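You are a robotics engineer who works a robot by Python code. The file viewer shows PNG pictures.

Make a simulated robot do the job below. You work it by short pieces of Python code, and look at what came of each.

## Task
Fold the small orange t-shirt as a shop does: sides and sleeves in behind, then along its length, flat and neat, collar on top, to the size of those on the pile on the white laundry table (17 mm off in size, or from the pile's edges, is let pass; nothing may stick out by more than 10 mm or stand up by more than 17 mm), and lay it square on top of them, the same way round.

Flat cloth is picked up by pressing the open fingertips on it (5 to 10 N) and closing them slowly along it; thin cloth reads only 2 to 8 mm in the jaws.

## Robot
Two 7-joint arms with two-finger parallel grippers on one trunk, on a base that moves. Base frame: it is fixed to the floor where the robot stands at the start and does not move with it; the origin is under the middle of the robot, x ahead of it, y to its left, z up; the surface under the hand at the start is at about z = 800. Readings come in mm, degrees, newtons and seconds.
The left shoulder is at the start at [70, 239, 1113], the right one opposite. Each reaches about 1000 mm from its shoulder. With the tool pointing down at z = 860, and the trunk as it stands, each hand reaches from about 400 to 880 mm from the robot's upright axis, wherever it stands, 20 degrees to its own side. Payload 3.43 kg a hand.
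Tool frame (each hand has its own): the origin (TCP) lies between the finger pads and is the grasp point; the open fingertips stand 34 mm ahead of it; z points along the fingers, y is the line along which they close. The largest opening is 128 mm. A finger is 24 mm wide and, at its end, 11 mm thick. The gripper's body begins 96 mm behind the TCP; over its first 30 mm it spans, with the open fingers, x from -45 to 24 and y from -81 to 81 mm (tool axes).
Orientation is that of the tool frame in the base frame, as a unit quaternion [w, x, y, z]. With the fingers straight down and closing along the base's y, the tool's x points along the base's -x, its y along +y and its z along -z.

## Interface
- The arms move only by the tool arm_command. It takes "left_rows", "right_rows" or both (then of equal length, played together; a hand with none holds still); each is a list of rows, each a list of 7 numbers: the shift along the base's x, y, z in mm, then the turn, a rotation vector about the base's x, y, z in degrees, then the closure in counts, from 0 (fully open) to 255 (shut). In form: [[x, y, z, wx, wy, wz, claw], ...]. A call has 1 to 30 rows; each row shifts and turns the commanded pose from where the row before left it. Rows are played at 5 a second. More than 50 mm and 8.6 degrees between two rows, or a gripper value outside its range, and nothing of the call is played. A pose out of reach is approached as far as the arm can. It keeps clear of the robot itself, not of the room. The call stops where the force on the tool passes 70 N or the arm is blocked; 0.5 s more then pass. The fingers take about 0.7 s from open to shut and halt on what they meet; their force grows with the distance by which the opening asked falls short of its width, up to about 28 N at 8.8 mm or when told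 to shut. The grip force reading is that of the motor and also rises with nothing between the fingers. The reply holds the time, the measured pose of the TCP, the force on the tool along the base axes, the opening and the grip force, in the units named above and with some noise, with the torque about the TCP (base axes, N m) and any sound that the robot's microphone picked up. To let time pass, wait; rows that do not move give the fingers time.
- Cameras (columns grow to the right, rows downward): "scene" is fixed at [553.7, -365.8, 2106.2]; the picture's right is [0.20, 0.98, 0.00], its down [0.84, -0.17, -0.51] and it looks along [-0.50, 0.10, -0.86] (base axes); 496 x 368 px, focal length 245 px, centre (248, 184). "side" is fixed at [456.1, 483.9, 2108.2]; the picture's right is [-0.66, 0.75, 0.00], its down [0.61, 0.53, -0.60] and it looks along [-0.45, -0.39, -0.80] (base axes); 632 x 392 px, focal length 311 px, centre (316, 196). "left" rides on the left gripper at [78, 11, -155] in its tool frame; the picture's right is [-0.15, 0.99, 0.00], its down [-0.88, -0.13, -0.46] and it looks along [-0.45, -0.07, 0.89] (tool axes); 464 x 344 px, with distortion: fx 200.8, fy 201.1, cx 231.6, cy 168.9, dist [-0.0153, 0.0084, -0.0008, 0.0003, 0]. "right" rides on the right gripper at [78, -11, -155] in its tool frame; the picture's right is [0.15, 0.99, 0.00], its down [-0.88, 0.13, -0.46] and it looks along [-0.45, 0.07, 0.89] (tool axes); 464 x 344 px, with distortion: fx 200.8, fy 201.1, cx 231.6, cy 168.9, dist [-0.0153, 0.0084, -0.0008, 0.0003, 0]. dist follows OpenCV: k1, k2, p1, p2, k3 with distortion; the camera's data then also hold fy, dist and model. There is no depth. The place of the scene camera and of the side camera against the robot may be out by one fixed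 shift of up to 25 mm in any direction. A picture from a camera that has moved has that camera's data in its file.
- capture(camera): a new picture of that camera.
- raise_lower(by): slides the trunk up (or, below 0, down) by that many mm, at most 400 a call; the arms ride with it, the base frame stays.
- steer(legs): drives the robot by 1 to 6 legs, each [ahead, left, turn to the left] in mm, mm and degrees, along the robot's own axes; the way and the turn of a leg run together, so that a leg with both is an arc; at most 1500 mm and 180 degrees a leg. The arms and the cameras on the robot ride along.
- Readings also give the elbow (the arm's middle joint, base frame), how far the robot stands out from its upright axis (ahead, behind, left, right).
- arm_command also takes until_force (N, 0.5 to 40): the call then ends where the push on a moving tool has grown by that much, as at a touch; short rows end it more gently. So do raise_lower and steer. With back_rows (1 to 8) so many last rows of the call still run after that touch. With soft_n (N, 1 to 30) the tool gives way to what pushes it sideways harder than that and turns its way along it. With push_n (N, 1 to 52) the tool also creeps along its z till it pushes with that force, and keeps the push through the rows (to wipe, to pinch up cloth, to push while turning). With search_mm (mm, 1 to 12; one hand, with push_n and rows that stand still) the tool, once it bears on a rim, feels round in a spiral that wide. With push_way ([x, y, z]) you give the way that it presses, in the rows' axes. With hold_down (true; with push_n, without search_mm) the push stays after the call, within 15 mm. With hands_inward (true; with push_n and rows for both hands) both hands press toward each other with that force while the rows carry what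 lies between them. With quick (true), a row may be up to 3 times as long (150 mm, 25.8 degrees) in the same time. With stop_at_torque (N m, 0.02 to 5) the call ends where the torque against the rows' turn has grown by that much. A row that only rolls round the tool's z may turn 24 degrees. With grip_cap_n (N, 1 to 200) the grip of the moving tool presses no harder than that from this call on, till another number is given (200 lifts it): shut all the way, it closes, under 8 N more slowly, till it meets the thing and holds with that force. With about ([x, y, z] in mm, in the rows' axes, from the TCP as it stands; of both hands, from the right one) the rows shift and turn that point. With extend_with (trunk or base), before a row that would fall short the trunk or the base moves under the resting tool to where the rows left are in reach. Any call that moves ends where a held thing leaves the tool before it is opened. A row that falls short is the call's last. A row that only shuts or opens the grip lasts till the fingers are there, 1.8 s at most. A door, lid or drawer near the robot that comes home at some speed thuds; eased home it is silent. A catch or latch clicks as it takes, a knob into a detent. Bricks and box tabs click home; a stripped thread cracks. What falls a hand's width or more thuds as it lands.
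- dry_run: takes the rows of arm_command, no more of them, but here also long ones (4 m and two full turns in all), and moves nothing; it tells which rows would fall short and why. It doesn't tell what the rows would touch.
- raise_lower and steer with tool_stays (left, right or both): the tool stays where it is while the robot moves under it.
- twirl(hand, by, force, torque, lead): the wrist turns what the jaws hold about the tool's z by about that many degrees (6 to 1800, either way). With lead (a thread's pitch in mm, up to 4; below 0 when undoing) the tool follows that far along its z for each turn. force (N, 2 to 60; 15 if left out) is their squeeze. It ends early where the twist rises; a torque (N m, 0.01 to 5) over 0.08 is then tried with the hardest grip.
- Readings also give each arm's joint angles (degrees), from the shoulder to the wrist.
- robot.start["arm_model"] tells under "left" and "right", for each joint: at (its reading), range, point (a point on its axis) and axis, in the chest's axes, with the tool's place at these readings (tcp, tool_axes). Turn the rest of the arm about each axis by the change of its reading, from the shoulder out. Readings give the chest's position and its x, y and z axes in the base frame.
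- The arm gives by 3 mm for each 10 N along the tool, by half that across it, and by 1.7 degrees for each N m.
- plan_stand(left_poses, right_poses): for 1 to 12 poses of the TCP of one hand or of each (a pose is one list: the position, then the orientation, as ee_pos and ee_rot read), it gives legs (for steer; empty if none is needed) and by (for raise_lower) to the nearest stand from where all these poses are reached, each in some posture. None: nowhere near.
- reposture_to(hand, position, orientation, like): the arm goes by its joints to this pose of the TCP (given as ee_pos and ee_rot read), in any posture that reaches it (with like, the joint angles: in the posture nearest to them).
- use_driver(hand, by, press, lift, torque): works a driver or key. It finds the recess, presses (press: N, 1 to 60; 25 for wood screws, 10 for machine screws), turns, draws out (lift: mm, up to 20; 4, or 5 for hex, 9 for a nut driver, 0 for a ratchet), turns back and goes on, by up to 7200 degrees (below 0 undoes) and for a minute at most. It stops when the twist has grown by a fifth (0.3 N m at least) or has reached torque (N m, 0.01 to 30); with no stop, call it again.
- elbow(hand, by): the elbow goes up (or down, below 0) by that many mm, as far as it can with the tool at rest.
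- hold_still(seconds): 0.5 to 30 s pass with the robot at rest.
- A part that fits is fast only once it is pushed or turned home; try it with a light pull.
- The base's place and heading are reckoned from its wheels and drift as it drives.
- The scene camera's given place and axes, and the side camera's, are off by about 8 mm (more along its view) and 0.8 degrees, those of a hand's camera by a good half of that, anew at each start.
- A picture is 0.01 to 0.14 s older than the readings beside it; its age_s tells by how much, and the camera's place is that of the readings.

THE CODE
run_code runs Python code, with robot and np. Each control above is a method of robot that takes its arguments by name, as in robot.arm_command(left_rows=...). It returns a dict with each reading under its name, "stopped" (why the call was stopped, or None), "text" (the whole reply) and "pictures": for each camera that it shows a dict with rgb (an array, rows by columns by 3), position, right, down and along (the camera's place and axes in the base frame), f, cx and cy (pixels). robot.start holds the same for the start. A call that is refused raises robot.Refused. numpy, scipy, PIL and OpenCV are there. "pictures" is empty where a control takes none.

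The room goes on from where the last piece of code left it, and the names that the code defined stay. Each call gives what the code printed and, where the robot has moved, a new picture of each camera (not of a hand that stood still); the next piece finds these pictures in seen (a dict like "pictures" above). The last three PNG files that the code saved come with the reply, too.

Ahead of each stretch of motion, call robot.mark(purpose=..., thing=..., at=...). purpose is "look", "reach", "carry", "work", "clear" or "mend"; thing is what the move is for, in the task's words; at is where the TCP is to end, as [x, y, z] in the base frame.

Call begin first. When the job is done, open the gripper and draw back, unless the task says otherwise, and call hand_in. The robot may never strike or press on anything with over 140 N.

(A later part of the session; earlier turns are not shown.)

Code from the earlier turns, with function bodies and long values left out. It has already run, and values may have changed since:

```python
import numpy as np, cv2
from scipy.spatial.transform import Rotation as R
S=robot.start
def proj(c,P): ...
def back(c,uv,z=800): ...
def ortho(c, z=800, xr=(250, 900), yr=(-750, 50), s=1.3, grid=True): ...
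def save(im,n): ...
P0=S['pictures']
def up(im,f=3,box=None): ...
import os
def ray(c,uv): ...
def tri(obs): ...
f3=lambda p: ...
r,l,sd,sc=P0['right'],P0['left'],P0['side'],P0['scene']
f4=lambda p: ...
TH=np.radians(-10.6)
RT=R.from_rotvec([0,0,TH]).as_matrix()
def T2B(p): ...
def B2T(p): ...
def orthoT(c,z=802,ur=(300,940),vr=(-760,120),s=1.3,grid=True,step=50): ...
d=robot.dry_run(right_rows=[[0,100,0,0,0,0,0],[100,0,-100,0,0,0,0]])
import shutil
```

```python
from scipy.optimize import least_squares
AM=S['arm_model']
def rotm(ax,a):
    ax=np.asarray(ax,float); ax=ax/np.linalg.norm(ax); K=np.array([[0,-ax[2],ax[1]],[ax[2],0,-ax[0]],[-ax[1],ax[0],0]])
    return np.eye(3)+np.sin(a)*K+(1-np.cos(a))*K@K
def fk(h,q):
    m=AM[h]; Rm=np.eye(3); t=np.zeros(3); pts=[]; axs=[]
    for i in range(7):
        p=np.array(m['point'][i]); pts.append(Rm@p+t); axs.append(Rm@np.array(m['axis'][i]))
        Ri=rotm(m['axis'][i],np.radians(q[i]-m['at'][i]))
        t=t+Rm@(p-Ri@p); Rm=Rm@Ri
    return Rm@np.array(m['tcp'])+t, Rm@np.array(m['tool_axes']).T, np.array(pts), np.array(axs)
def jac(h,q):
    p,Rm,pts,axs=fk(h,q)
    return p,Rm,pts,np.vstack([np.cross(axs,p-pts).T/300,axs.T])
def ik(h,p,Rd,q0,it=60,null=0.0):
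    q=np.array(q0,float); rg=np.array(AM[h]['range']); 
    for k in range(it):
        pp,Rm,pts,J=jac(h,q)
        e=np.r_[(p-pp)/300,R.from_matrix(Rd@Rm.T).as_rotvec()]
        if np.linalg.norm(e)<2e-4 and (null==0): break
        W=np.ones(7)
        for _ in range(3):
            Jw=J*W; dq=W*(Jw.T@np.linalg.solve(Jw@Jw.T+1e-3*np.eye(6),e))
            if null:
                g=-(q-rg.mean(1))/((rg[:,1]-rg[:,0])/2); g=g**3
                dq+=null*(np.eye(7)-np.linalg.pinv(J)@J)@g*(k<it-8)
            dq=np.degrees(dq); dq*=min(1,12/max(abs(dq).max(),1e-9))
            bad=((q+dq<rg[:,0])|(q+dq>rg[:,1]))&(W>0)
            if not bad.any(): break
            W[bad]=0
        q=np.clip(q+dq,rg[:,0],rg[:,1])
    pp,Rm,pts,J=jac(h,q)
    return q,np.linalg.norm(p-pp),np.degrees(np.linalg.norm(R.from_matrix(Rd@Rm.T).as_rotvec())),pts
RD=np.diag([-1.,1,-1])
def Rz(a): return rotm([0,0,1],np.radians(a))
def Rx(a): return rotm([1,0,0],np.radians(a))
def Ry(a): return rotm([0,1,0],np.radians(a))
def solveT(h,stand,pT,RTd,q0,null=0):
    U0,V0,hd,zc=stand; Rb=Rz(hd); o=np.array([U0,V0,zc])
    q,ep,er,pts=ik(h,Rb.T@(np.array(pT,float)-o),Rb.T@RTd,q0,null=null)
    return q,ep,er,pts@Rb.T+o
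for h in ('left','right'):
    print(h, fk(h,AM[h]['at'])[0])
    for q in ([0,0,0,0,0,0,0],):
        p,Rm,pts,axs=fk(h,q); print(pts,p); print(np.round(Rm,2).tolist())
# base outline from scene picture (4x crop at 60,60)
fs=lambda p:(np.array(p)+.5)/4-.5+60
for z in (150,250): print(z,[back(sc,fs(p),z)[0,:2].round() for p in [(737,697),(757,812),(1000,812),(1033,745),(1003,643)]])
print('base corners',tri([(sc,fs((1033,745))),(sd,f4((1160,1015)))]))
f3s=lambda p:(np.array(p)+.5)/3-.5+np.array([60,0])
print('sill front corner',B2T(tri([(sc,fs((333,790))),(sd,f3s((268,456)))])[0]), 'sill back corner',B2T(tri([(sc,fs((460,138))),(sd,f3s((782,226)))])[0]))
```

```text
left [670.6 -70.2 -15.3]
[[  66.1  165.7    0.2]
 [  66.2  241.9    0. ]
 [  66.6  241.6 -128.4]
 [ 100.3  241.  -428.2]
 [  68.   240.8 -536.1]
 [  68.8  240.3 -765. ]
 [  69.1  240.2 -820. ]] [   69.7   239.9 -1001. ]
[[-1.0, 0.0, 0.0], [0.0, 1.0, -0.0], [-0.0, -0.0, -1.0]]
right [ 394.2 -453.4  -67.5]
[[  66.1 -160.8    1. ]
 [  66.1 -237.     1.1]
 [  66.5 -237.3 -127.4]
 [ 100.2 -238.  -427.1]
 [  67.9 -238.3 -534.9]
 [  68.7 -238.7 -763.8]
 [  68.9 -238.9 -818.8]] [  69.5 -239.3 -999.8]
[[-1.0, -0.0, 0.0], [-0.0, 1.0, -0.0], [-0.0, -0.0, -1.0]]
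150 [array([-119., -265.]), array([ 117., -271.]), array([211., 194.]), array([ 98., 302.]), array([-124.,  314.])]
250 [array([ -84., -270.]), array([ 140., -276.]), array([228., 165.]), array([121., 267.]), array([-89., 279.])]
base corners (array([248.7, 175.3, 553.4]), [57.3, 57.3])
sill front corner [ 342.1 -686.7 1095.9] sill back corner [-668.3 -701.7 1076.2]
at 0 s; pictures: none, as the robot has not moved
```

```python
def family(h,stand,pT,RTd,n=40,seed=0):
    rng=np.random.default_rng(seed); rg=np.array(AM[h]['range']); out=[]
    for i in range(n):
        q0=rng.uniform(rg[:,0],rg[:,1]); q,ep,er,pts=solveT(h,stand,pT,RTd,q0,null=0.3)
        if ep<1 and er<0.5:
            if not any(abs(q-o[0]).max()<20 for o in out): out.append((q,pts[3]))
    return out
st0=(3,0,10.7,1113)
for h in ('left','right'):
    p=B2T(S[h+'_ee_pos']); print(h,p)
    for q,e in family(h,st0,p,Rz(10.6)@RD,20): print('  ',q.round(),e.round())
st=(-15,-150,-32,1113)
for h,p,yaws in (('left',(795,-352,836),(0,180)),('right',(415,-352,836),(0,180)),('left',(611,-370,836),(90,-90)),('right',(611,-510,836),(90,-90))):
    for y in yaws:
        print(h,p,y)
        for q,e in family(h,st,p,Rz(y)@RD,14): print('  ',q.round(),e.round())
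```

```text
left [ 680.6   51.1 1092.1]
   [ 111.   -4.  -94.   51.  -70.   99. -124.] [ 425.  263. 1264.]
   [ 106.   -4.  -83.   51.   99. -105.   57.] [ 434.  264. 1236.]
right [ 479.  -376.2 1040.2]
   [ 114.  -20.   88.  123. -115.  -86. -103.] [ 461.  -39. 1285.]
   [  -3.  113.   13.  123.  -65.   85. -145.] [ 223. -596. 1291.]
   [  95.   81.  -67.  123.  -73.  113. -134.] [ 283. -614. 1137.]
   [ -1. 117.   9. 123. 117. -82.  33.] [ 217. -587. 1311.]
   [  97.   81.  -69.  123.  107. -112.   46.] [ 282. -614. 1139.]
   [115. -20.  89. 123.  65.  85.  78.] [ 459.  -39. 1291.]
left (795, -352, 836) 0
   [ 81. -19.  75.  47. -76. -93.   5.] [ 463. -289. 1061.]
   [  92.  -19.  105.   47. -101.  -81.    5.] [ 466. -291. 1119.]
   [  88.   22.  -95.   47.  -87.   85. -123.] [ 585.  -89. 1099.]
   [  76.  -16.   58.   47.  119.  100. -172.] [ 468. -277. 1030.]
   [ 81.  21. -74.  47.  75. -93.  56.] [ 581.  -90. 1060.]
left (795, -352, 836) 180
   [  98.  -16.  125.   47. -119.  -73. -172.] [ 475. -278. 1155.]
   [  79.   21.  -69.   47.   71.  -96. -125.] [ 579.  -92. 1050.]
   [ 88.  22. -94.  47. -88.  85.  57.] [ 585.  -88. 1098.]
   [ 91. -19. 104.  47.  80.  81.   5.] [ 465. -291. 1117.]
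right (415, -352, 836) 0
   [  95.    9. -102.  109.  -89.   78. -113.] [ 259. -643. 1144.]
   [  92.   10. -100.  109.   89.  -80.   67.] [ 257. -646. 1128.]
right (415, -352, 836) 180
   [  90.   10.  -97.  109.   88.  -83. -113.] [ 256. -648. 1112.]
left (611, -370, 836) 90
   [ 92.  29. -99.  90. -88.  82.   3.] [ 595.  -36. 1120.]
left (611, -370, 836) -90
   [ 86.  29. -90.  90.  87. -88.   3.] [ 595.  -32. 1086.]
right (611, -510, 836) 90
right (611, -510, 836) -90
   [ 90.   2. -98.  56. -85.  83. -69.] [ 288. -601. 1110.]
at 0 s; pictures: none, as the robot has not moved
```

```python
def tcp_from_tip(tip,Rm): return np.array(tip,float)-34*Rm[:,2]
def track(h,stand,wps,q0,n=6,verbose=True):
    q=np.array(q0,float); prev=None
    for name,tip,Rm in wps:
        if prev is None: seq=[(np.array(tip,float),Rm)]
        else:
            rv=R.from_matrix(Rm@prev[1].T).as_rotvec()
            seq=[(prev[0]+(np.array(tip)-prev[0])*k/n,R.from_rotvec(rv*k/n).as_matrix()@prev[1]) for k in range(1,n+1)]
        for p,Rr in seq: q,ep,er,pts=solveT(h,stand,tcp_from_tip(p,Rr),Rr,q,null=0.3)
        prev=(np.array(tip,float),Rm)
        if verbose: print(h[0],name.ljust(8),q.round(),'err %.0f %.1f'%(ep,er),'elbow',pts[3].round(),'wrist',pts[5].round())
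    return q
for st in [(-20,-70,-40,1163),(-20,-100,-36,1163)]:
    print(st)
    for h,U,q0 in (('left',802,[88,22,-95,47,-87,85,-123]),('right',411,[92,10,-100,109,89,-80,67])):
        wp=[('pre',(U,-349,900),RD),('grasp',(U,-349,800),RD),('top',(U-25,-270,1150),Rx(-20)@RD),('rev',(U-25,-480,945),Rx(-30)@RD),('end',(U-25,-327,808),Rx(-50)@RD)]
        track(h,st,wp,q0)
    for h,V,y,q0,dv in (('left',-320,-90,[86,29,-90,90,87,-88,3],0),('right',-463,90,[90,2,-98,56,85,-83,20],-143)):
        Rg=Rz(y)@RD
        wp=[('pre',(586,V,900),Rg),('grasp',(586,V,800),Rg),('top',(620,V+60,1060),Ry(-15)@Rg),('far',(750,5+dv,1055),Ry(-30)@Rg),('end',(535,5+dv,840),Ry(-50)@Rg)]
        track(h,st,wp,q0)
print((Rx(-50)@RD)[:,2],(Ry(-50)@RD)[:,2])
```

```text
(-20, -70, -40, 1163)
l pre      [  91.   22.  -94.   37.  -86.   89. -125.] err 0 0.0 elbow [ 583.  -91. 1173.] wrist [ 802. -349. 1170.]
l grasp    [  83.   20.  -92.   33.  -90.   82. -127.] err 0 0.0 elbow [ 576. -102. 1115.] wrist [ 802. -349. 1070.]
l top      [ 109.   44.  -86.   64.  -75.   94. -116.] err 0 0.0 elbow [ 601.   81. 1276.] wrist [ 777. -178. 1404.]
l rev      [  88.   26.  -81.   49.  -83.   68. -119.] err 0 0.0 elbow [ 594.  -62. 1153.] wrist [ 777. -345. 1179.]
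l end      [  53.   50.  -56.   75.  -80.   48. -134.] err 0 0.0 elbow [ 577.  152. 1002.] wrist [ 777. -120.  982.]
r pre      [ 94.   9. -94. 102.  93. -86.  53.] err 0 0.0 elbow [ 182. -597. 1193.] wrist [ 411. -349. 1170.]
r grasp    [ 83.   9. -96. 101.  82. -84.  52.] err 0 0.0 elbow [ 181. -594. 1108.] wrist [ 411. -349. 1070.]
r top      [ 127.   -6.  -90.   94.  116. -101.   58.] err 0 0.0 elbow [ 187. -451. 1419.] wrist [ 386. -178. 1404.]
r rev      [ 107.    9. -108.  107.   85.  -96.   56.] err 0 0.0 elbow [ 171. -585. 1281.] wrist [ 386. -345. 1179.]
r end      [  90.  -22. -119.   95.   77. -110.   79.] err 0 0.0 elbow [ 294. -400. 1147.] wrist [ 386. -120.  982.]
l pre      [ 90.  37. -90.  97.  90. -91.  10.] err 0 0.0 elbow [ 612.   17. 1165.] wrist [ 586. -320. 1170.]
l grasp    [ 79.  36. -88.  95.  81. -87.   9.] err 0 0.0 elbow [ 607.   17. 1095.] wrist [ 586. -320. 1070.]
l top      [110.  42. -94. 106.  93. -99.  12.] err 0 0.0 elbow [ 600.   72. 1279.] wrist [ 550. -260. 1321.]
l far      [  91.   78.  -70.  119.   70. -102.  -16.] err 0 0.0 elbow [ 540.  315. 1176.] wrist [ 615.    5. 1289.]
l end      [  80.   49. -132.  139.   22. -115.   57.] err 104 9.5 elbow [ 606.  121. 1088.] wrist [382. -78. 931.]
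r pre      [ 87.  -6. -82.  47.  82. -94. -77.] err 0 0.0 elbow [ 251. -507. 1149.] wrist [ 586. -463. 1170.]
r grasp    [ 78.  -7. -80.  44.  74. -89. -79.] err 0 0.0 elbow [ 250. -495. 1083.] wrist [ 586. -463. 1070.]
r top      [100.  -4. -80.  59.  88. -89. -66.] err 0 0.0 elbow [ 240. -513. 1243.] wrist [ 550. -403. 1321.]
r far      [102. -16. -90.  65.  80. -64. -39.] err 91 8.5 elbow [ 276. -429. 1252.] wrist [ 548. -229. 1272.]
r end      [ 54.  -9. -87. 110.  12. -89. -26.] err 0 0.0 elbow [ 203. -438.  922.] wrist [ 328. -138. 1014.]
(-20, -100, -36, 1163)
l pre      [  92.   19.  -94.   37.  -86.   89. -126.] err 0 0.0 elbow [ 577.  -97. 1173.] wrist [ 802. -349. 1170.]
l grasp    [  83.   18.  -93.   33.  -90.   82. -128.] err 0 0.0 elbow [ 570. -107. 1115.] wrist [ 802. -349. 1070.]
l top      [ 109.   41.  -86.   63.  -74.   94. -119.] err 0 0.0 elbow [ 589.   74. 1278.] wrist [ 777. -178. 1404.]
l rev      [  88.   24.  -81.   49.  -82.   69. -121.] err 0 0.0 elbow [ 587.  -66. 1153.] wrist [ 777. -345. 1179.]
l end      [  55.   47.  -56.   74.  -80.   50. -137.] err 0 0.0 elbow [563. 142. 999.] wrist [ 777. -120.  982.]
r pre      [ 94.  11. -94. 106.  93. -85.  59.] err 0 0.0 elbow [ 210. -620. 1196.] wrist [ 411. -349. 1170.]
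r grasp    [ 83.  11. -97. 104.  82. -84.  59.] err 0 0.0 elbow [ 209. -618. 1110.] wrist [ 411. -349. 1070.]
r top      [ 127.   -6.  -90.   95.  118. -101.   63.] err 0 0.0 elbow [ 210. -466. 1422.] wrist [ 386. -178. 1404.]
r rev      [ 108.   10. -109.  111.   88.  -96.   62.] err 0 0.0 elbow [ 200. -605. 1290.] wrist [ 386. -345. 1179.]
r end      [  90.  -22. -120.   96.   81. -110.   83.] err 0 0.0 elbow [ 317. -405. 1150.] wrist [ 386. -120.  982.]
l pre      [ 91.  35. -90.  98.  91. -90.   9.] err 0 0.0 elbow [ 603.   18. 1167.] wrist [ 586. -320. 1170.]
l grasp    [ 79.  35. -89.  96.  81. -86.   8.] err 0 0.0 elbow [ 598.   17. 1096.] wrist [ 586. -320. 1070.]
l top      [110.  41. -94. 107.  93. -98.  10.] err 0 0.0 elbow [ 588.   74. 1282.] wrist [ 550. -260. 1321.]
l far      [  93.   76.  -72.  117.   71. -100.  -19.] err 0 0.0 elbow [ 522.  311. 1179.] wrist [ 615.    5. 1289.]
l end      [  50.   58.  -94.  138.    5. -115.   27.] err 112 9.1 elbow [535. 226. 999.] wrist [393. -73. 926.]
r pre      [ 88.  -0. -84.  57.  85. -93. -69.] err 0 0.0 elbow [ 261. -554. 1152.] wrist [ 586. -463. 1170.]
r grasp    [ 78.  -1. -83.  55.  77. -89. -71.] err 0 0.0 elbow [ 258. -544. 1084.] wrist [ 586. -463. 1070.]
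r top      [101.  -0. -82.  66.  89. -89. -59.] err 0 0.0 elbow [ 254. -550. 1249.] wrist [ 550. -403. 1321.]
r far      [102. -21. -88.  55.  78. -69. -38.] err 78 8.7 elbow [ 308. -407. 1249.] wrist [ 584. -214. 1282.]
r end      [ 54.  -9. -87. 110.  10. -93. -23.] err 0 0.0 elbow [ 228. -448.  921.] wrist [ 328. -138. 1014.]
[ 0.  -0.8 -0.6] [ 0.8  0.  -0.6]
at 0 s; pictures: none, as the robot has not moved
```

```python
from scipy.interpolate import PchipInterpolator
LAST=dict(S)
def q2R(q): return R.from_quat([q[1],q[2],q[3],q[0]]).as_matrix()
def R2q(M): x,y,z,w=R.from_matrix(M).as_quat(); return [float(w),float(x),float(y),float(z)]
def pose(h,r=None):
    r=r or LAST; Rm=RT.T@q2R(r[h+'_ee_rot']); return B2T(r[h+'_ee_pos'])+34*Rm[:,2],Rm   # fingertip point, table frame
CLAW={'left':0,'right':0}
def cl(w): return float(np.clip(255*(1-w/128),0,255))
def upd(r,show=True):
    for k,v in r.items():
        if k not in('pictures',): LAST[k]=v
    if show: status(r)
    return r
def status(r):
    print('t',r.get('t'),'stopped:',r.get('stopped'),'| base',LAST['robot x, y, heading'],'chest z',LAST['chest position'][2])
    for h in ('left','right'):
        p,Rm=pose(h); print(' ',h[0],'tip',p.round(1),'rot',np.degrees(R.from_matrix(Rm@RD.T).as_rotvec()).round(1),'F',B2T(LAST[h+'_wrist_force']).round(1),'w',LAST[h+'_grip_width'],'gf',LAST[h+'_grasp_force'],'elb',B2T(LAST[h+'_elbow']).round(),'q',np.round(LAST[h+'_joint angles']).astype(int).tolist())
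    extra=[x for x in r['text'].split('\n') if not any(x.startswith(k) for k in ('t:','left_','right_','trunk','robot x','stands','chest'))]
    if extra: print('  ',extra)
def path(h,wps,n,ease=True,ts=None,start=None):
    """wps: list of (tip,R or None,claw or None) in the table frame -> n rows"""
    p0,R0=start or pose(h); P=[p0]; Rs=[R0]; C=[CLAW[h]]
    for p,Rm,c in wps: P.append(np.array(p,float)); Rs.append(Rs[-1] if Rm is None else Rm); C.append(C[-1] if c is None else c)
    P=np.array(P); rv=np.array([R.from_matrix(M@R0.T).as_rotvec() for M in Rs])
    if ts is None:
        d=np.maximum(np.linalg.norm(np.diff(P,axis=0),axis=1),np.degrees(np.linalg.norm(np.diff(rv,axis=0),axis=1))*3)+1e-3; ts=np.r_[0,np.cumsum(d)]/d.sum()
    s=np.arange(n+1)/n
    if ease: s=0.35*s+0.65*(1-np.cos(np.pi*s))/2
    s=np.clip(s,0,1)
    Pi=PchipInterpolator(ts,P)(s); Ri=[R.from_rotvec(v).as_matrix()@R0 for v in PchipInterpolator(ts,rv)(s)]; Ci=np.interp(s,ts,C)
    return torows(Pi,Ri,Ci)
def torows(Pi,Ri,Ci):
    T=[p-34*M[:,2] for p,M in zip(Pi,Ri)]; rows=[]
    for i in range(1,len(T)):
        rows.append([*map(float,T2B(T[i]-T[i-1])),*map(float,T2B(np.degrees(R.from_matrix(Ri[i]@Ri[i-1].T).as_rotvec()))),int(round(Ci[i]))])
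    return rows
def go(L=None,Rr=None,show=True,check=True,**kw):
    a={}
    if L is not None: a['left_rows']=L
    if Rr is not None: a['right_rows']=Rr
    if check:
        d=robot.dry_run(**a)
        if 'every row is in reach' not in d['text']: print('DRY:',d['text']); return None
    r=robot.arm_command(**a,**kw)
    if L is not None: CLAW['left']=L[-1][6]
    if Rr is not None: CLAW['right']=Rr[-1][6]
    return upd(r,show)
def mark(purpose,tip,thing='small orange t-shirt'): robot.mark(purpose=purpose,thing=thing,at=[float(x) for x in T2B(np.array(tip,float)+[0,0,34])])
mark('reach',(802,-349,800))
upd(robot.raise_lower(by=150))
Rt=RT.T@Rz(40)@RD
pL=B2T([700,270,1190])
go(L=path('left',[(pL,Rt,cl(50))],12))
```

```text
t 2.4 stopped: None | base [3.4, 1.9, 0.1] chest z 1262.7
  l tip [ 680.7   51.  1206.6] rot [ 0.2  0.  10.6] F [-0.6 -0.6 -0.6] w 128.0 gf 0.0 elb [ 422.  269. 1427.] q [113, -3, -98, 54, -66, 97, -124]
  r tip [ 479.2 -376.3 1154.8] rot [ 0.1  0.2 10.6] F [ 0.5 -0.6 -0.7] w 128.0 gf 0.2 elb [ 222. -600. 1437.] q [-2, 113, 14, 124, -65, 86, -144]
t 6.1 stopped: None | base [3.4, 1.9, 0.1] chest z 1263.6
  l tip [ 636.5  395.3 1192.2] rot [-0.1 -0.2 50.5] F [-0.1 -0.  -0.1] w 50.0 gf 0.0 elb [ 319.  520. 1419.] q [116, 34, -105, 73, -70, 95, -102]
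  r tip [ 478.8 -375.9 1155.9] rot [ 0.1  0.1 10.6] F [ 0.8  0.1 -0.2] w 128.0 gf 0.1 elb [ 222. -600. 1436.] q [-2, 113, 13, 124, -65, 86, -144]
   ["left joints allow a turn about the tool's z of: [70.0, -290.0]"]
at 6 s; pictures: scene, right, left, side
```

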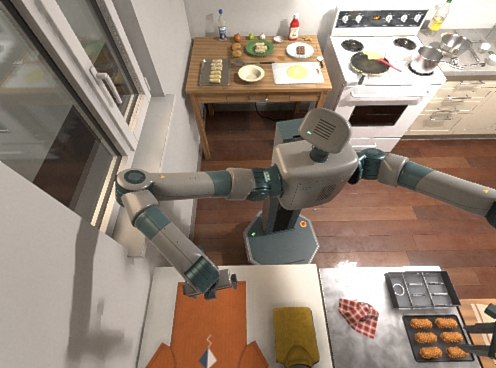

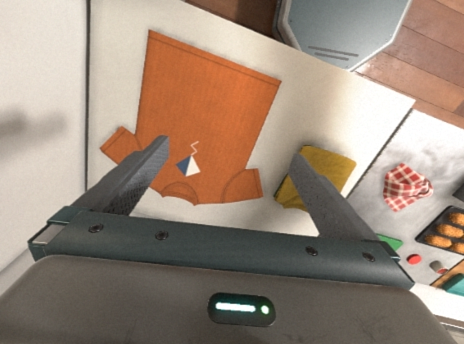

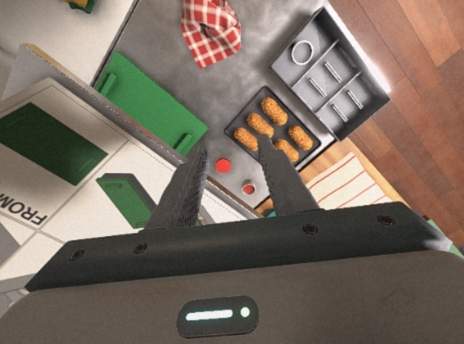

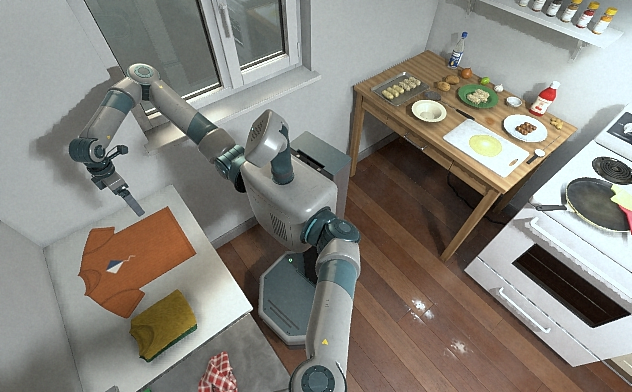

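```python
P1=dict(seen)
save(up(P1['left']['rgb'],3),'a.png')
save(orthoT(P1['left'],z=800,ur=(300,1100),vr=(-200,800),s=1),'b.png')
save(np.vstack([orthoT(P1['right'],s=1.2),orthoT(P1['side'],s=1.2)]),'c.png')
```

```text
at 6 s; pictures: a.png, b.png, c.png
```

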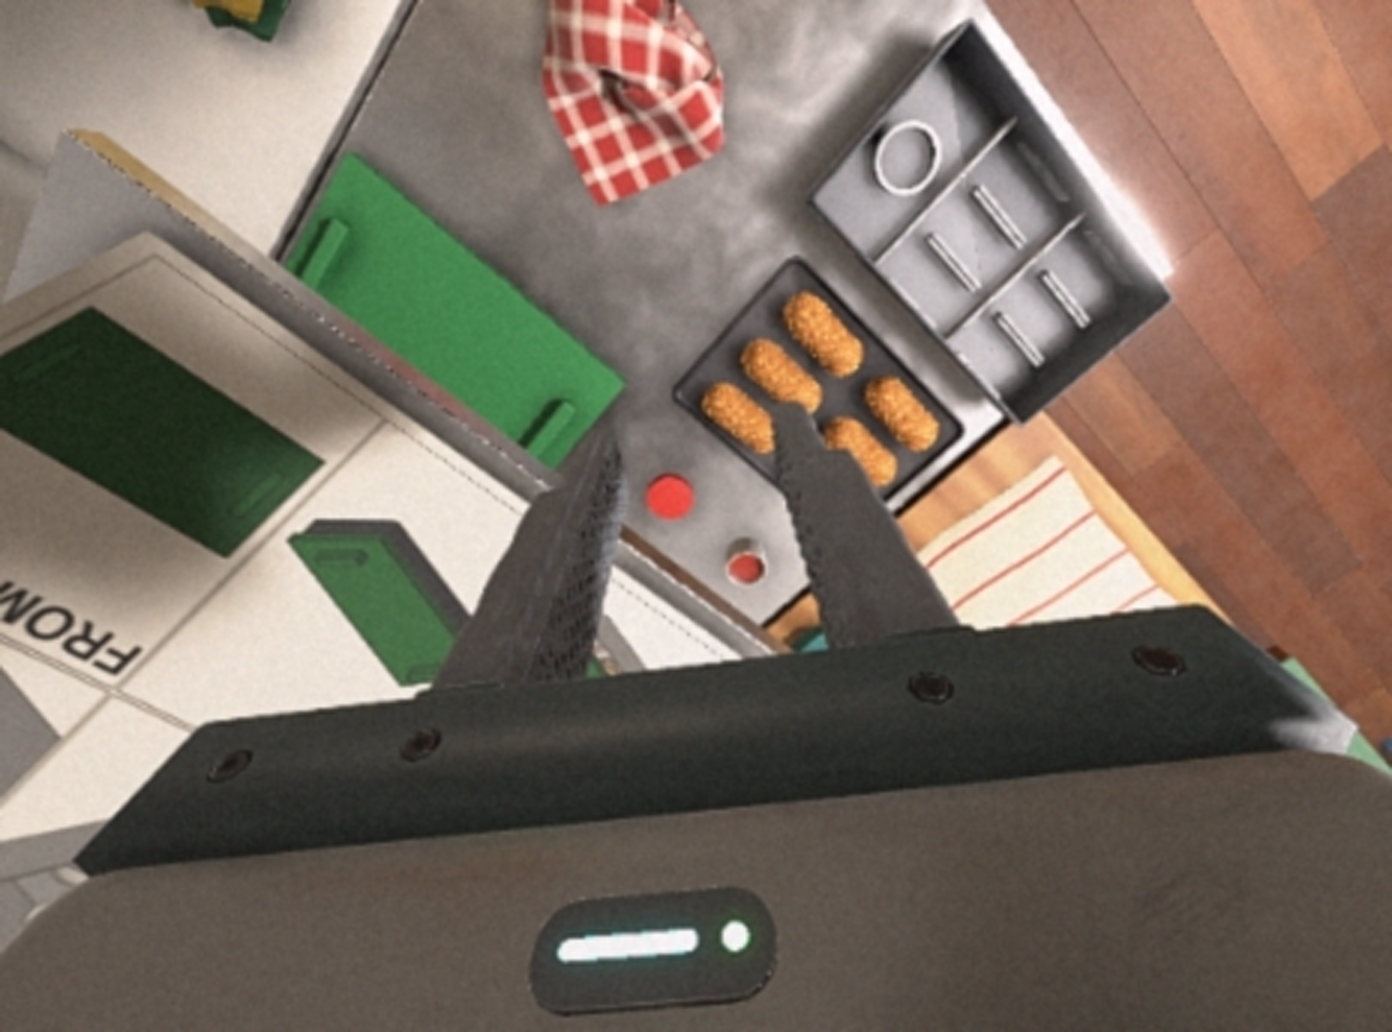

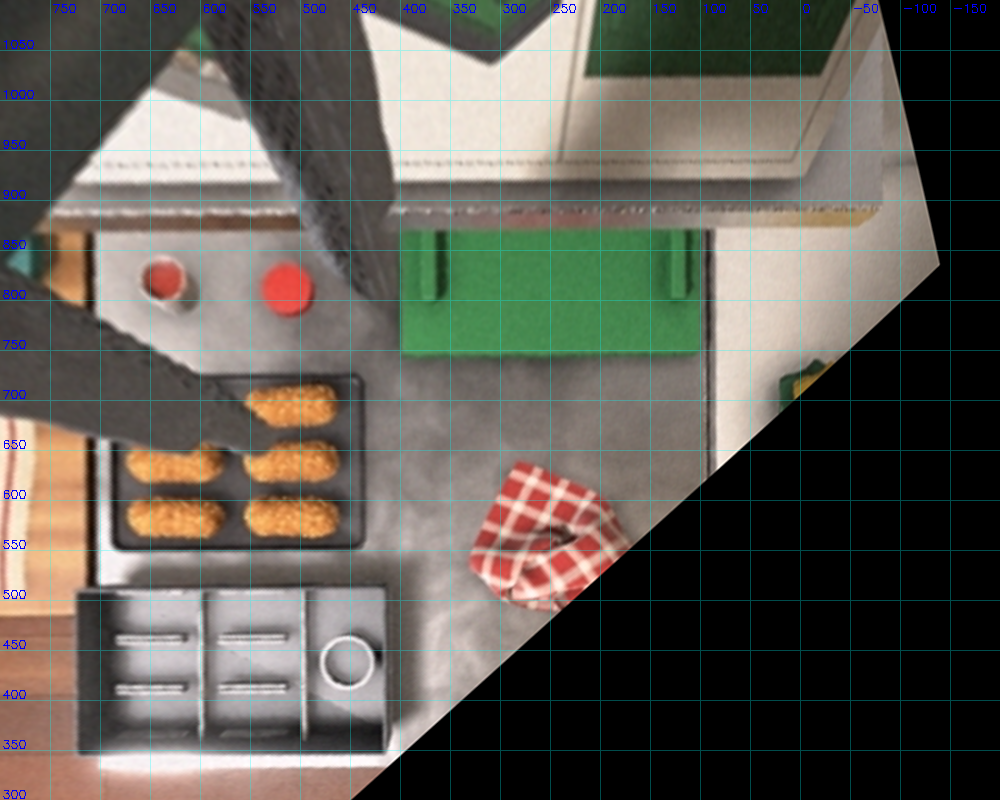

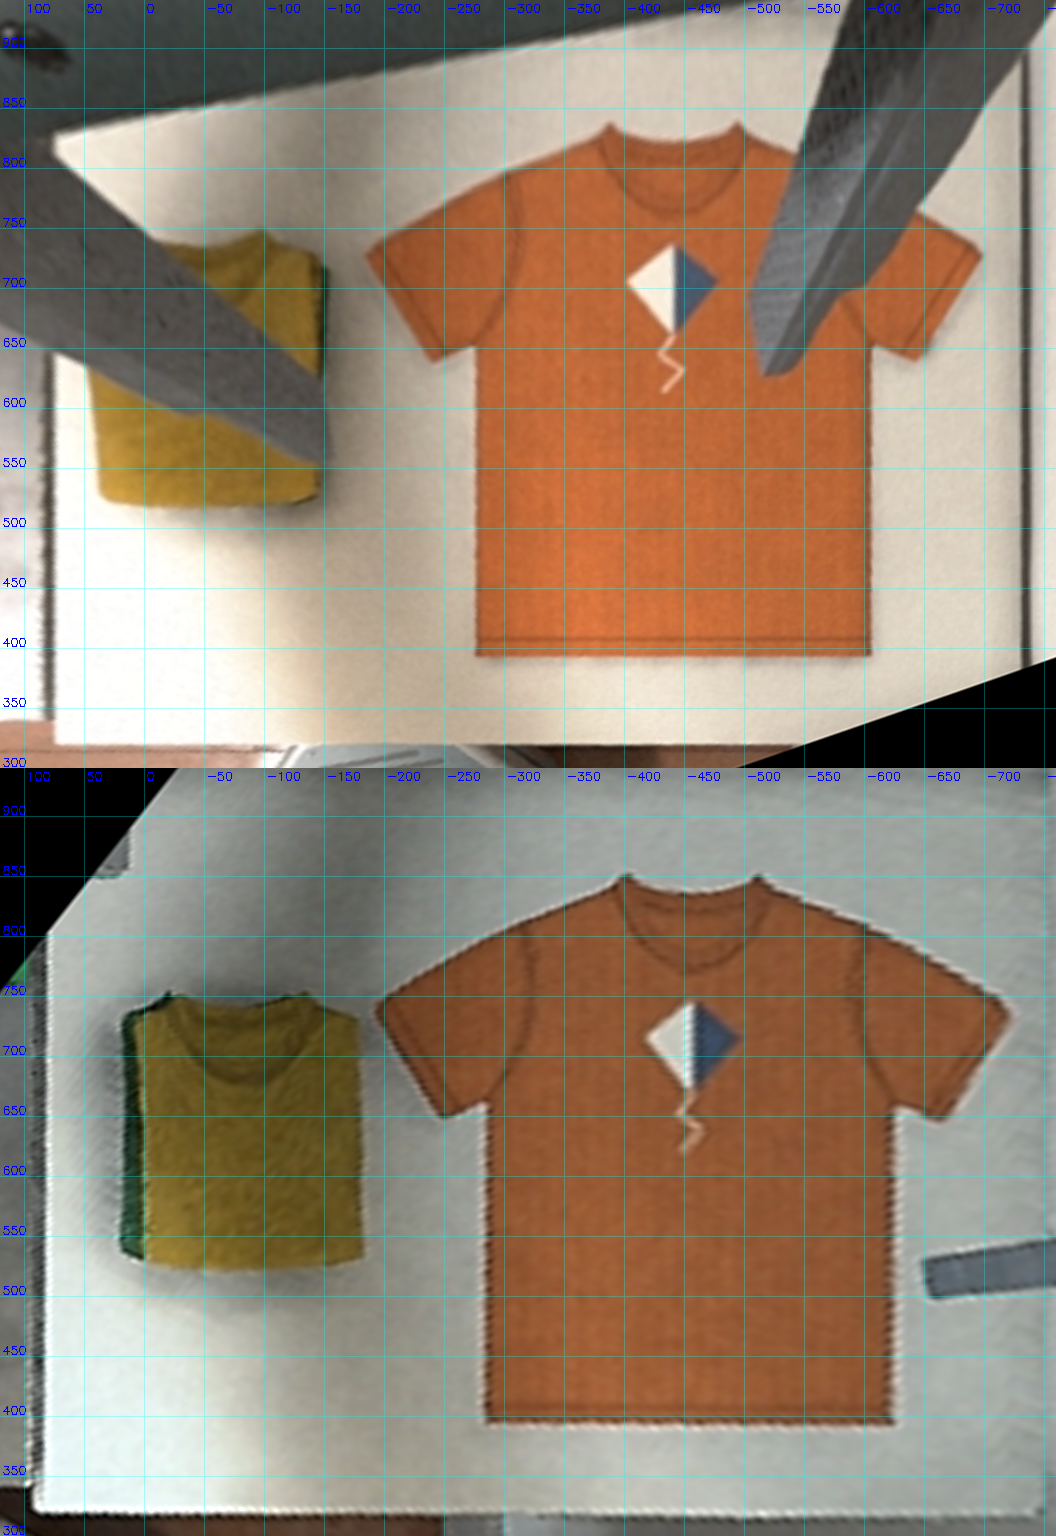

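```python
qa=np.array(LAST['right_joint angles']); stn=(3,2,10.7,1263)
pR=B2T([515,62,1100])
for like in ([94,9,-94,102,93,-86,53],[94,9,-94,102,-87,86,-127]):
    qb,ep,er,pts=solveT('right',stn,tcp_from_tip(pR,Rt),Rt,like,null=0.3); print(qb.round(),ep)
    pa=None
    for s in np.linspace(0,1,11):
        p,Rm,pts,_=fk('right',qa+(qb-qa)*s); p=Rz(10.7)@p+[3,2,1263]; e=Rz(10.7)@pts[3]+[3,2,1263]
        if pa is None: pa=p; pb=tcp_from_tip(pR,Rt)
        u=(pb-pa)/np.linalg.norm(pb-pa); dv=np.linalg.norm((p-pa)-u*((p-pa)@u))
        print('  ',round(s,1),p.round(),'dev',round(dv),'elbow',e.round())
```

```text
[103.  10. -90. 100. 104. -90.  50.] 2.308990589380062e-13
   0.0 [ 474. -371. 1194.] dev 0 elbow [ 221. -596. 1438.]
   0.1 [ 488. -290. 1200.] dev 19 elbow [ 207. -626. 1364.]
   0.2 [ 528. -231. 1257.] dev 92 elbow [ 217. -634. 1288.]
   0.3 [ 589. -210. 1320.] dev 180 elbow [ 251. -623. 1220.]
   0.4 [ 663. -196. 1351.] dev 254 elbow [ 303. -591. 1170.]
   0.5 [ 734. -148. 1340.] dev 303 elbow [ 366. -543. 1144.]
   0.6 [ 769.  -51. 1301.] dev 317 elbow [ 430. -482. 1146.]
   0.7 [ 747.   68. 1249.] dev 276 elbow [ 486. -411. 1175.]
   0.8 [ 671.  160. 1195.] dev 186 elbow [ 524. -334. 1226.]
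   0.9 [ 575.  189. 1149.] dev 81 elbow [ 539. -257. 1293.]
   1.0 [ 495.  156. 1134.] dev 0 elbow [ 528. -181. 1365.]
[ 106.   10.  -94.  100.  -74.   86. -130.] 5.684341886080802e-14
   0.0 [ 474. -371. 1194.] dev 0 elbow [ 221. -596. 1438.]
   0.1 [ 479. -383. 1161.] dev 34 elbow [ 206. -626. 1364.]
   0.2 [ 492. -365. 1125.] dev 70 elbow [ 217. -634. 1288.]
   0.3 [ 512. -320. 1095.] dev 100 elbow [ 252. -622. 1220.]
   0.4 [ 533. -253. 1078.] dev 115 elbow [ 305. -591. 1171.]
   0.5 [ 548. -171. 1076.] dev 115 elbow [ 369. -542. 1148.]
   0.6 [ 551.  -84. 1087.] dev 99 elbow [ 434. -480. 1152.]
   0.7 [ 542.   -2. 1103.] dev 71 elbow [ 489. -409. 1184.]
   0.8 [ 523.   68. 1118.] dev 41 elbow [ 525. -333. 1239.]
   0.9 [ 505.  121. 1128.] dev 15 elbow [ 538. -256. 1308.]
   1.0 [ 495.  156. 1134.] dev 0 elbow [ 523. -181. 1382.]
at 6 s; pictures: none, as the robot has not moved
```

```python
pR=B2T([515,62,1030])
qb,ep,er,pts=solveT('right',stn,tcp_from_tip(pR,Rt),Rt,[94,9,-94,102,-87,86,-127],null=0.3); print(qb.round())
zs=[]
for s in np.linspace(0,1,11):
    p,Rm,pts,_=fk('right',qa+(qb-qa)*s); zs.append((p[2]+1263)); e=Rz(10.7)@pts[3]+[3,2,1263]; print(s.round(1),round(zs[-1]),e.round())
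if min(zs)>1064-45:
    mark('reach',(411,-349,800))
    r=upd(robot.reposture_to(hand='right',position=[float(x) for x in T2B(tcp_from_tip(pR,Rt))],orientation=R2q(RT@Rt),like=[float(x) for x in qb]))
```

```text
[ 101.    9.  -97.  102.  -81.   82. -129.]
0.0 1194 [ 221. -596. 1438.]
0.1 1155 [ 207. -626. 1363.]
0.2 1112 [ 218. -634. 1286.]
0.3 1075 [ 251. -622. 1217.]
0.4 1050 [ 302. -591. 1165.]
0.5 1041 [ 364. -542. 1137.]
0.6 1043 [ 427. -480. 1135.]
0.7 1052 [ 483. -409. 1160.]
0.8 1060 [ 522. -332. 1208.]
0.9 1063 [ 540. -254. 1270.]
1.0 1064 [ 533. -178. 1340.]
t 12.3 stopped: None | base [3.4, 1.9, 0.1] chest z 1262.6
  l tip [ 636.2  397.2 1192.3] rot [-0.2 -0.3 50.5] F [-0.2 -0.  -0.1] w 50.0 gf 0.0 elb [ 317.  519. 1423.] q [117, 34, -106, 74, -69, 95, -102]
  r tip [ 494.6  156.  1030.3] rot [ 0.2  0.  50.6] F [ 0.8 -0.6  0.2] w 128.0 gf 0.0 elb [ 535. -182. 1334.] q [100, 9, -96, 103, -82, 84, -127]
at 12 s; pictures: scene, right, side
```

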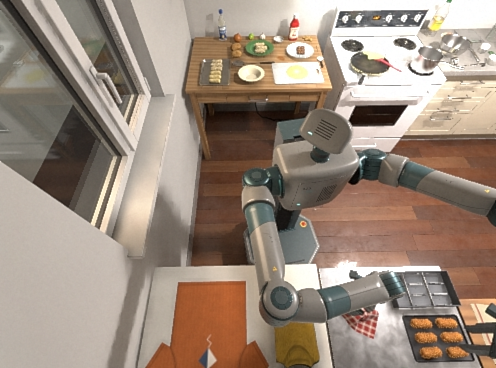

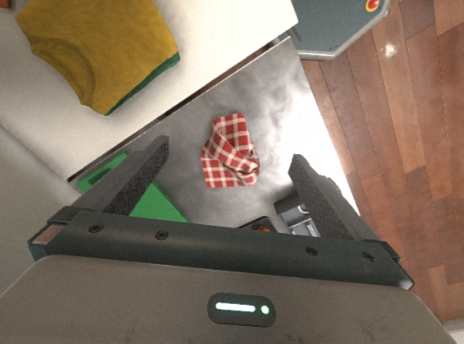

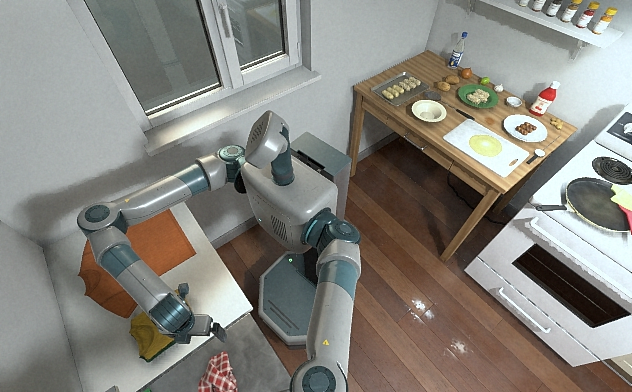

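```python
P2=dict(seen)
def leg_to(U,V,hT):
    x,y,hd=LAST['robot x, y, heading']; tgt=T2B([U,V,0])[:2]; dth=hT+np.degrees(TH)-hd
    d=Rz(-hd-dth/2)[:2,:2]@(tgt-[x,y]); a=np.radians(dth/2); d=d/(np.sin(a)/a if abs(a)>1e-6 else 1)
    return [float(d[0]),float(d[1]),float(dth)]
lg=leg_to(-20,-70,-40); print(lg)
mark('reach',(411,-349,1030))
r=upd(robot.steer(legs=[lg]))
```

```text
[-4.041038294980901, -78.48703676159855, -50.7]
t 15.1 stopped: None | base [-35.2, -63.1, -50.9] chest z 1262.6
  l tip [ 685.8 -317.4 1192.1] rot [-0.3 -0.  -0.7] F [-0.6  0.4  0.4] w 50.0 gf 0.0 elb [ 581.    7. 1423.] q [117, 34, -106, 74, -69, 95, -102]
  r tip [ 409.  -358.4 1030.2] rot [ 0.1  0.1 -0.7] F [-0.7 -0.5 -0.6] w 128.0 gf 0.1 elb [ 171. -601. 1334.] q [100, 9, -96, 103, -81, 84, -127]
at 15 s; pictures: scene, right, left, side
```

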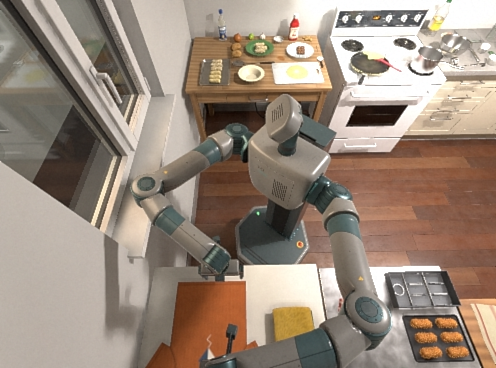

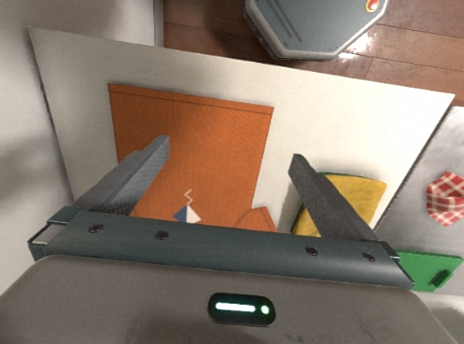

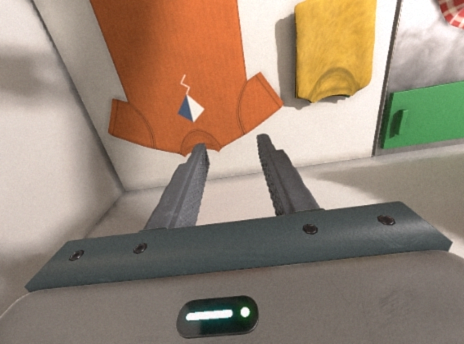

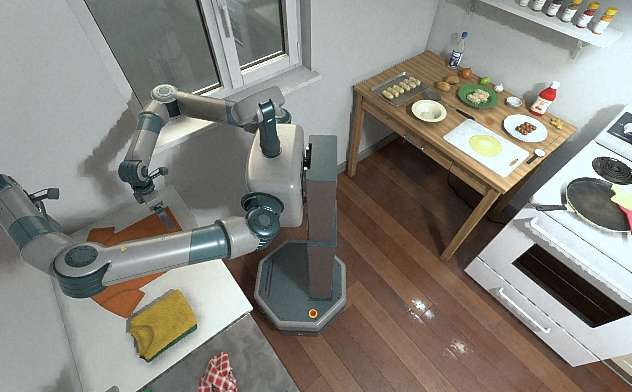

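```python
P3=dict(seen)
save(orthoT(P3['left'],ur=(560,940),vr=(-760,60),s=1.8,step=20),'a.png')
save(orthoT(P3['right'],ur=(300,680),vr=(-760,60),s=1.8,step=20),'b.png')
```

```text
at 15 s; pictures: a.png, b.png
```

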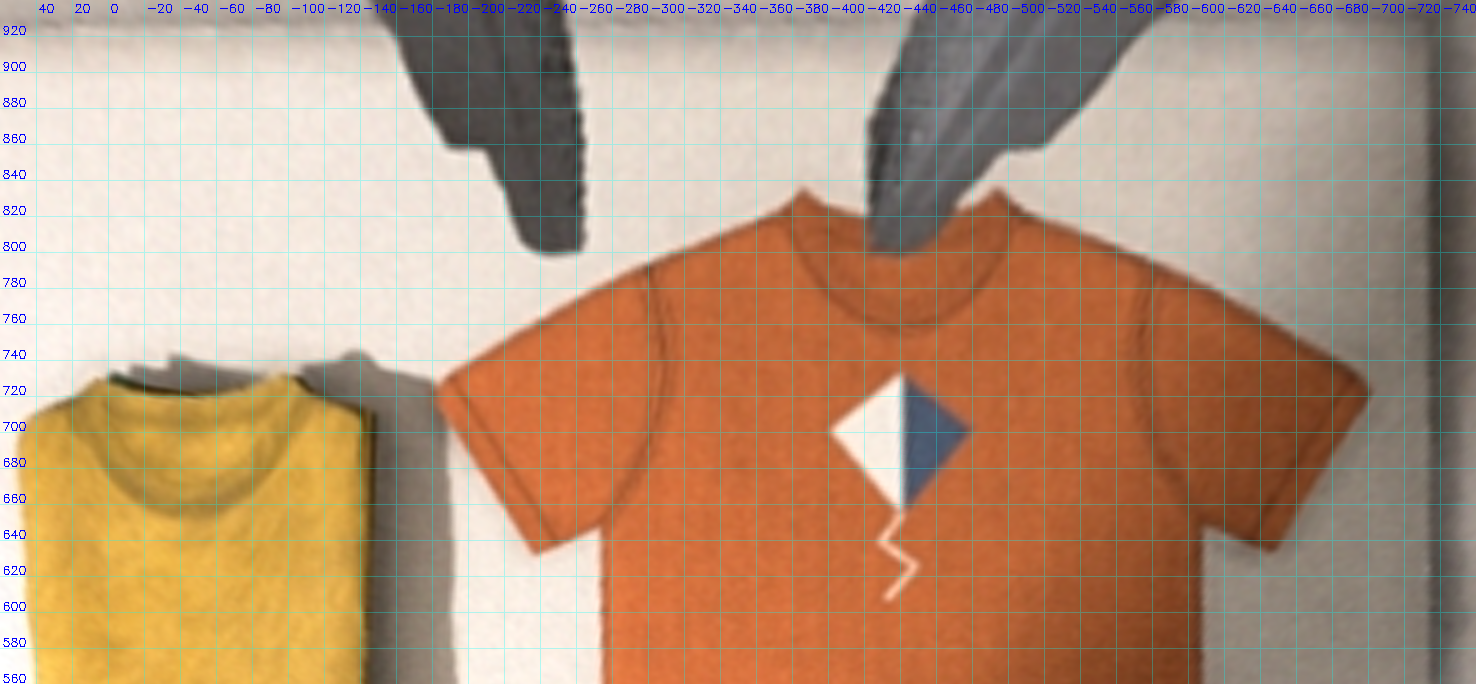

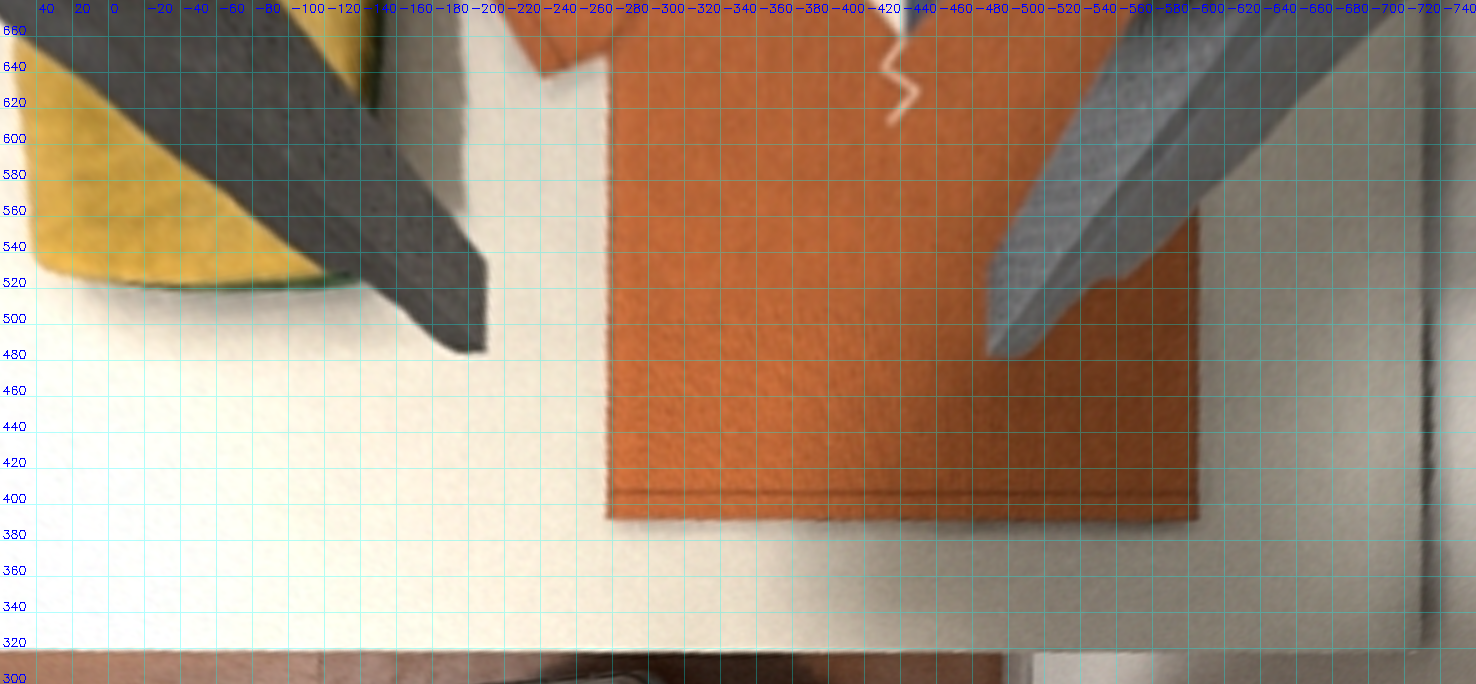

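```python
mark('reach',(796,-350,802))
upd(robot.raise_lower(by=-90),False)
L=path('left',[((780,-346,900),RD,None),((796,-350,825),RD,None)],11)
Rr=path('right',[((408,-350,825),RD,cl(50))],11)
go(L,Rr)
```

```text
t 20.3 stopped: None | base [-35.3, -63.1, -50.9] chest z 1173.1
  l tip [ 795.5 -351.9  824.8] rot [-0.1 -0.  -0.2] F [-0.4  0.7 -0.6] w 50.0 gf 0.1 elb [ 588.  -86. 1164.] q [90, 24, -109, 43, -76, 77, -122]
  r tip [ 408.7 -349.9  824.6] rot [ 0.  -0.1  0. ] F [-0.4 -0.6  0.7] w 50.2 gf 0.0 elb [ 186. -595. 1170.] q [90, 7, -102, 102, -92, 78, -126]
   ["left joints allow a turn about the tool's z of: [50.0, -300.0]", "right joints allow a turn about the tool's z of: [300.0, -40.0]"]
at 20 s; pictures: scene, right, left, side
```

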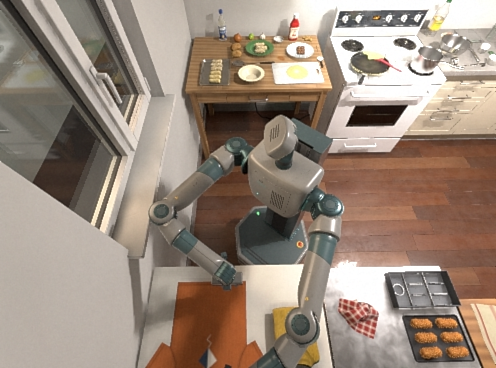

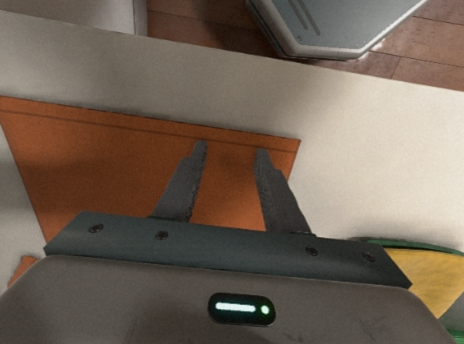

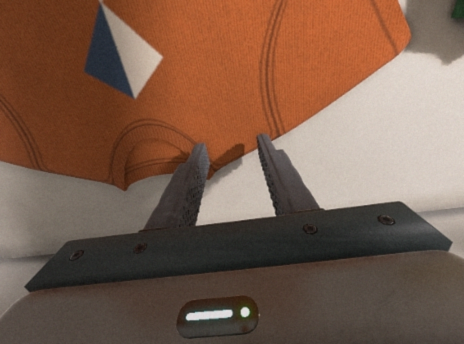

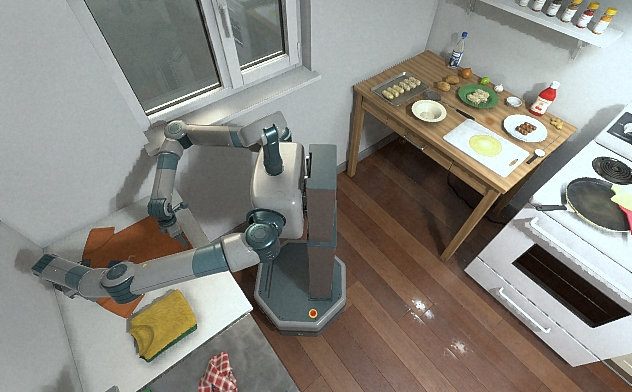

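```python
P4=dict(seen)
def draw_f(im,ur,vr,s,U,V,w,axis='V'):
    for sg in (1,-1):
        if axis=='V': a=(V+sg*w/2,U-12); b=(V+sg*(w/2+11),U+12)
        else: a=(V-12,U+sg*w/2); b=(V+12,U+sg*(w/2+11))
        cv2.rectangle(im,(int((vr[1]-a[0])*s),int((ur[1]-a[1])*s)),(int((vr[1]-b[0])*s),int((ur[1]-b[1])*s)),(255,255,255),1)
    return im
ur=(680,860);vr=(-560,-220)
a=draw_f(orthoT(P4['left'],ur=ur,vr=vr,s=4,step=20),ur,vr,4,795.5,-351,50)
ur=(360,480);vr=(-580,-240)
b=draw_f(orthoT(P4['right'],ur=ur,vr=vr,s=4,step=20),ur,vr,4,408.7,-350,50)
save(np.vstack([a,b]),'a.png')
```

```text
at 20 s; pictures: a.png
```

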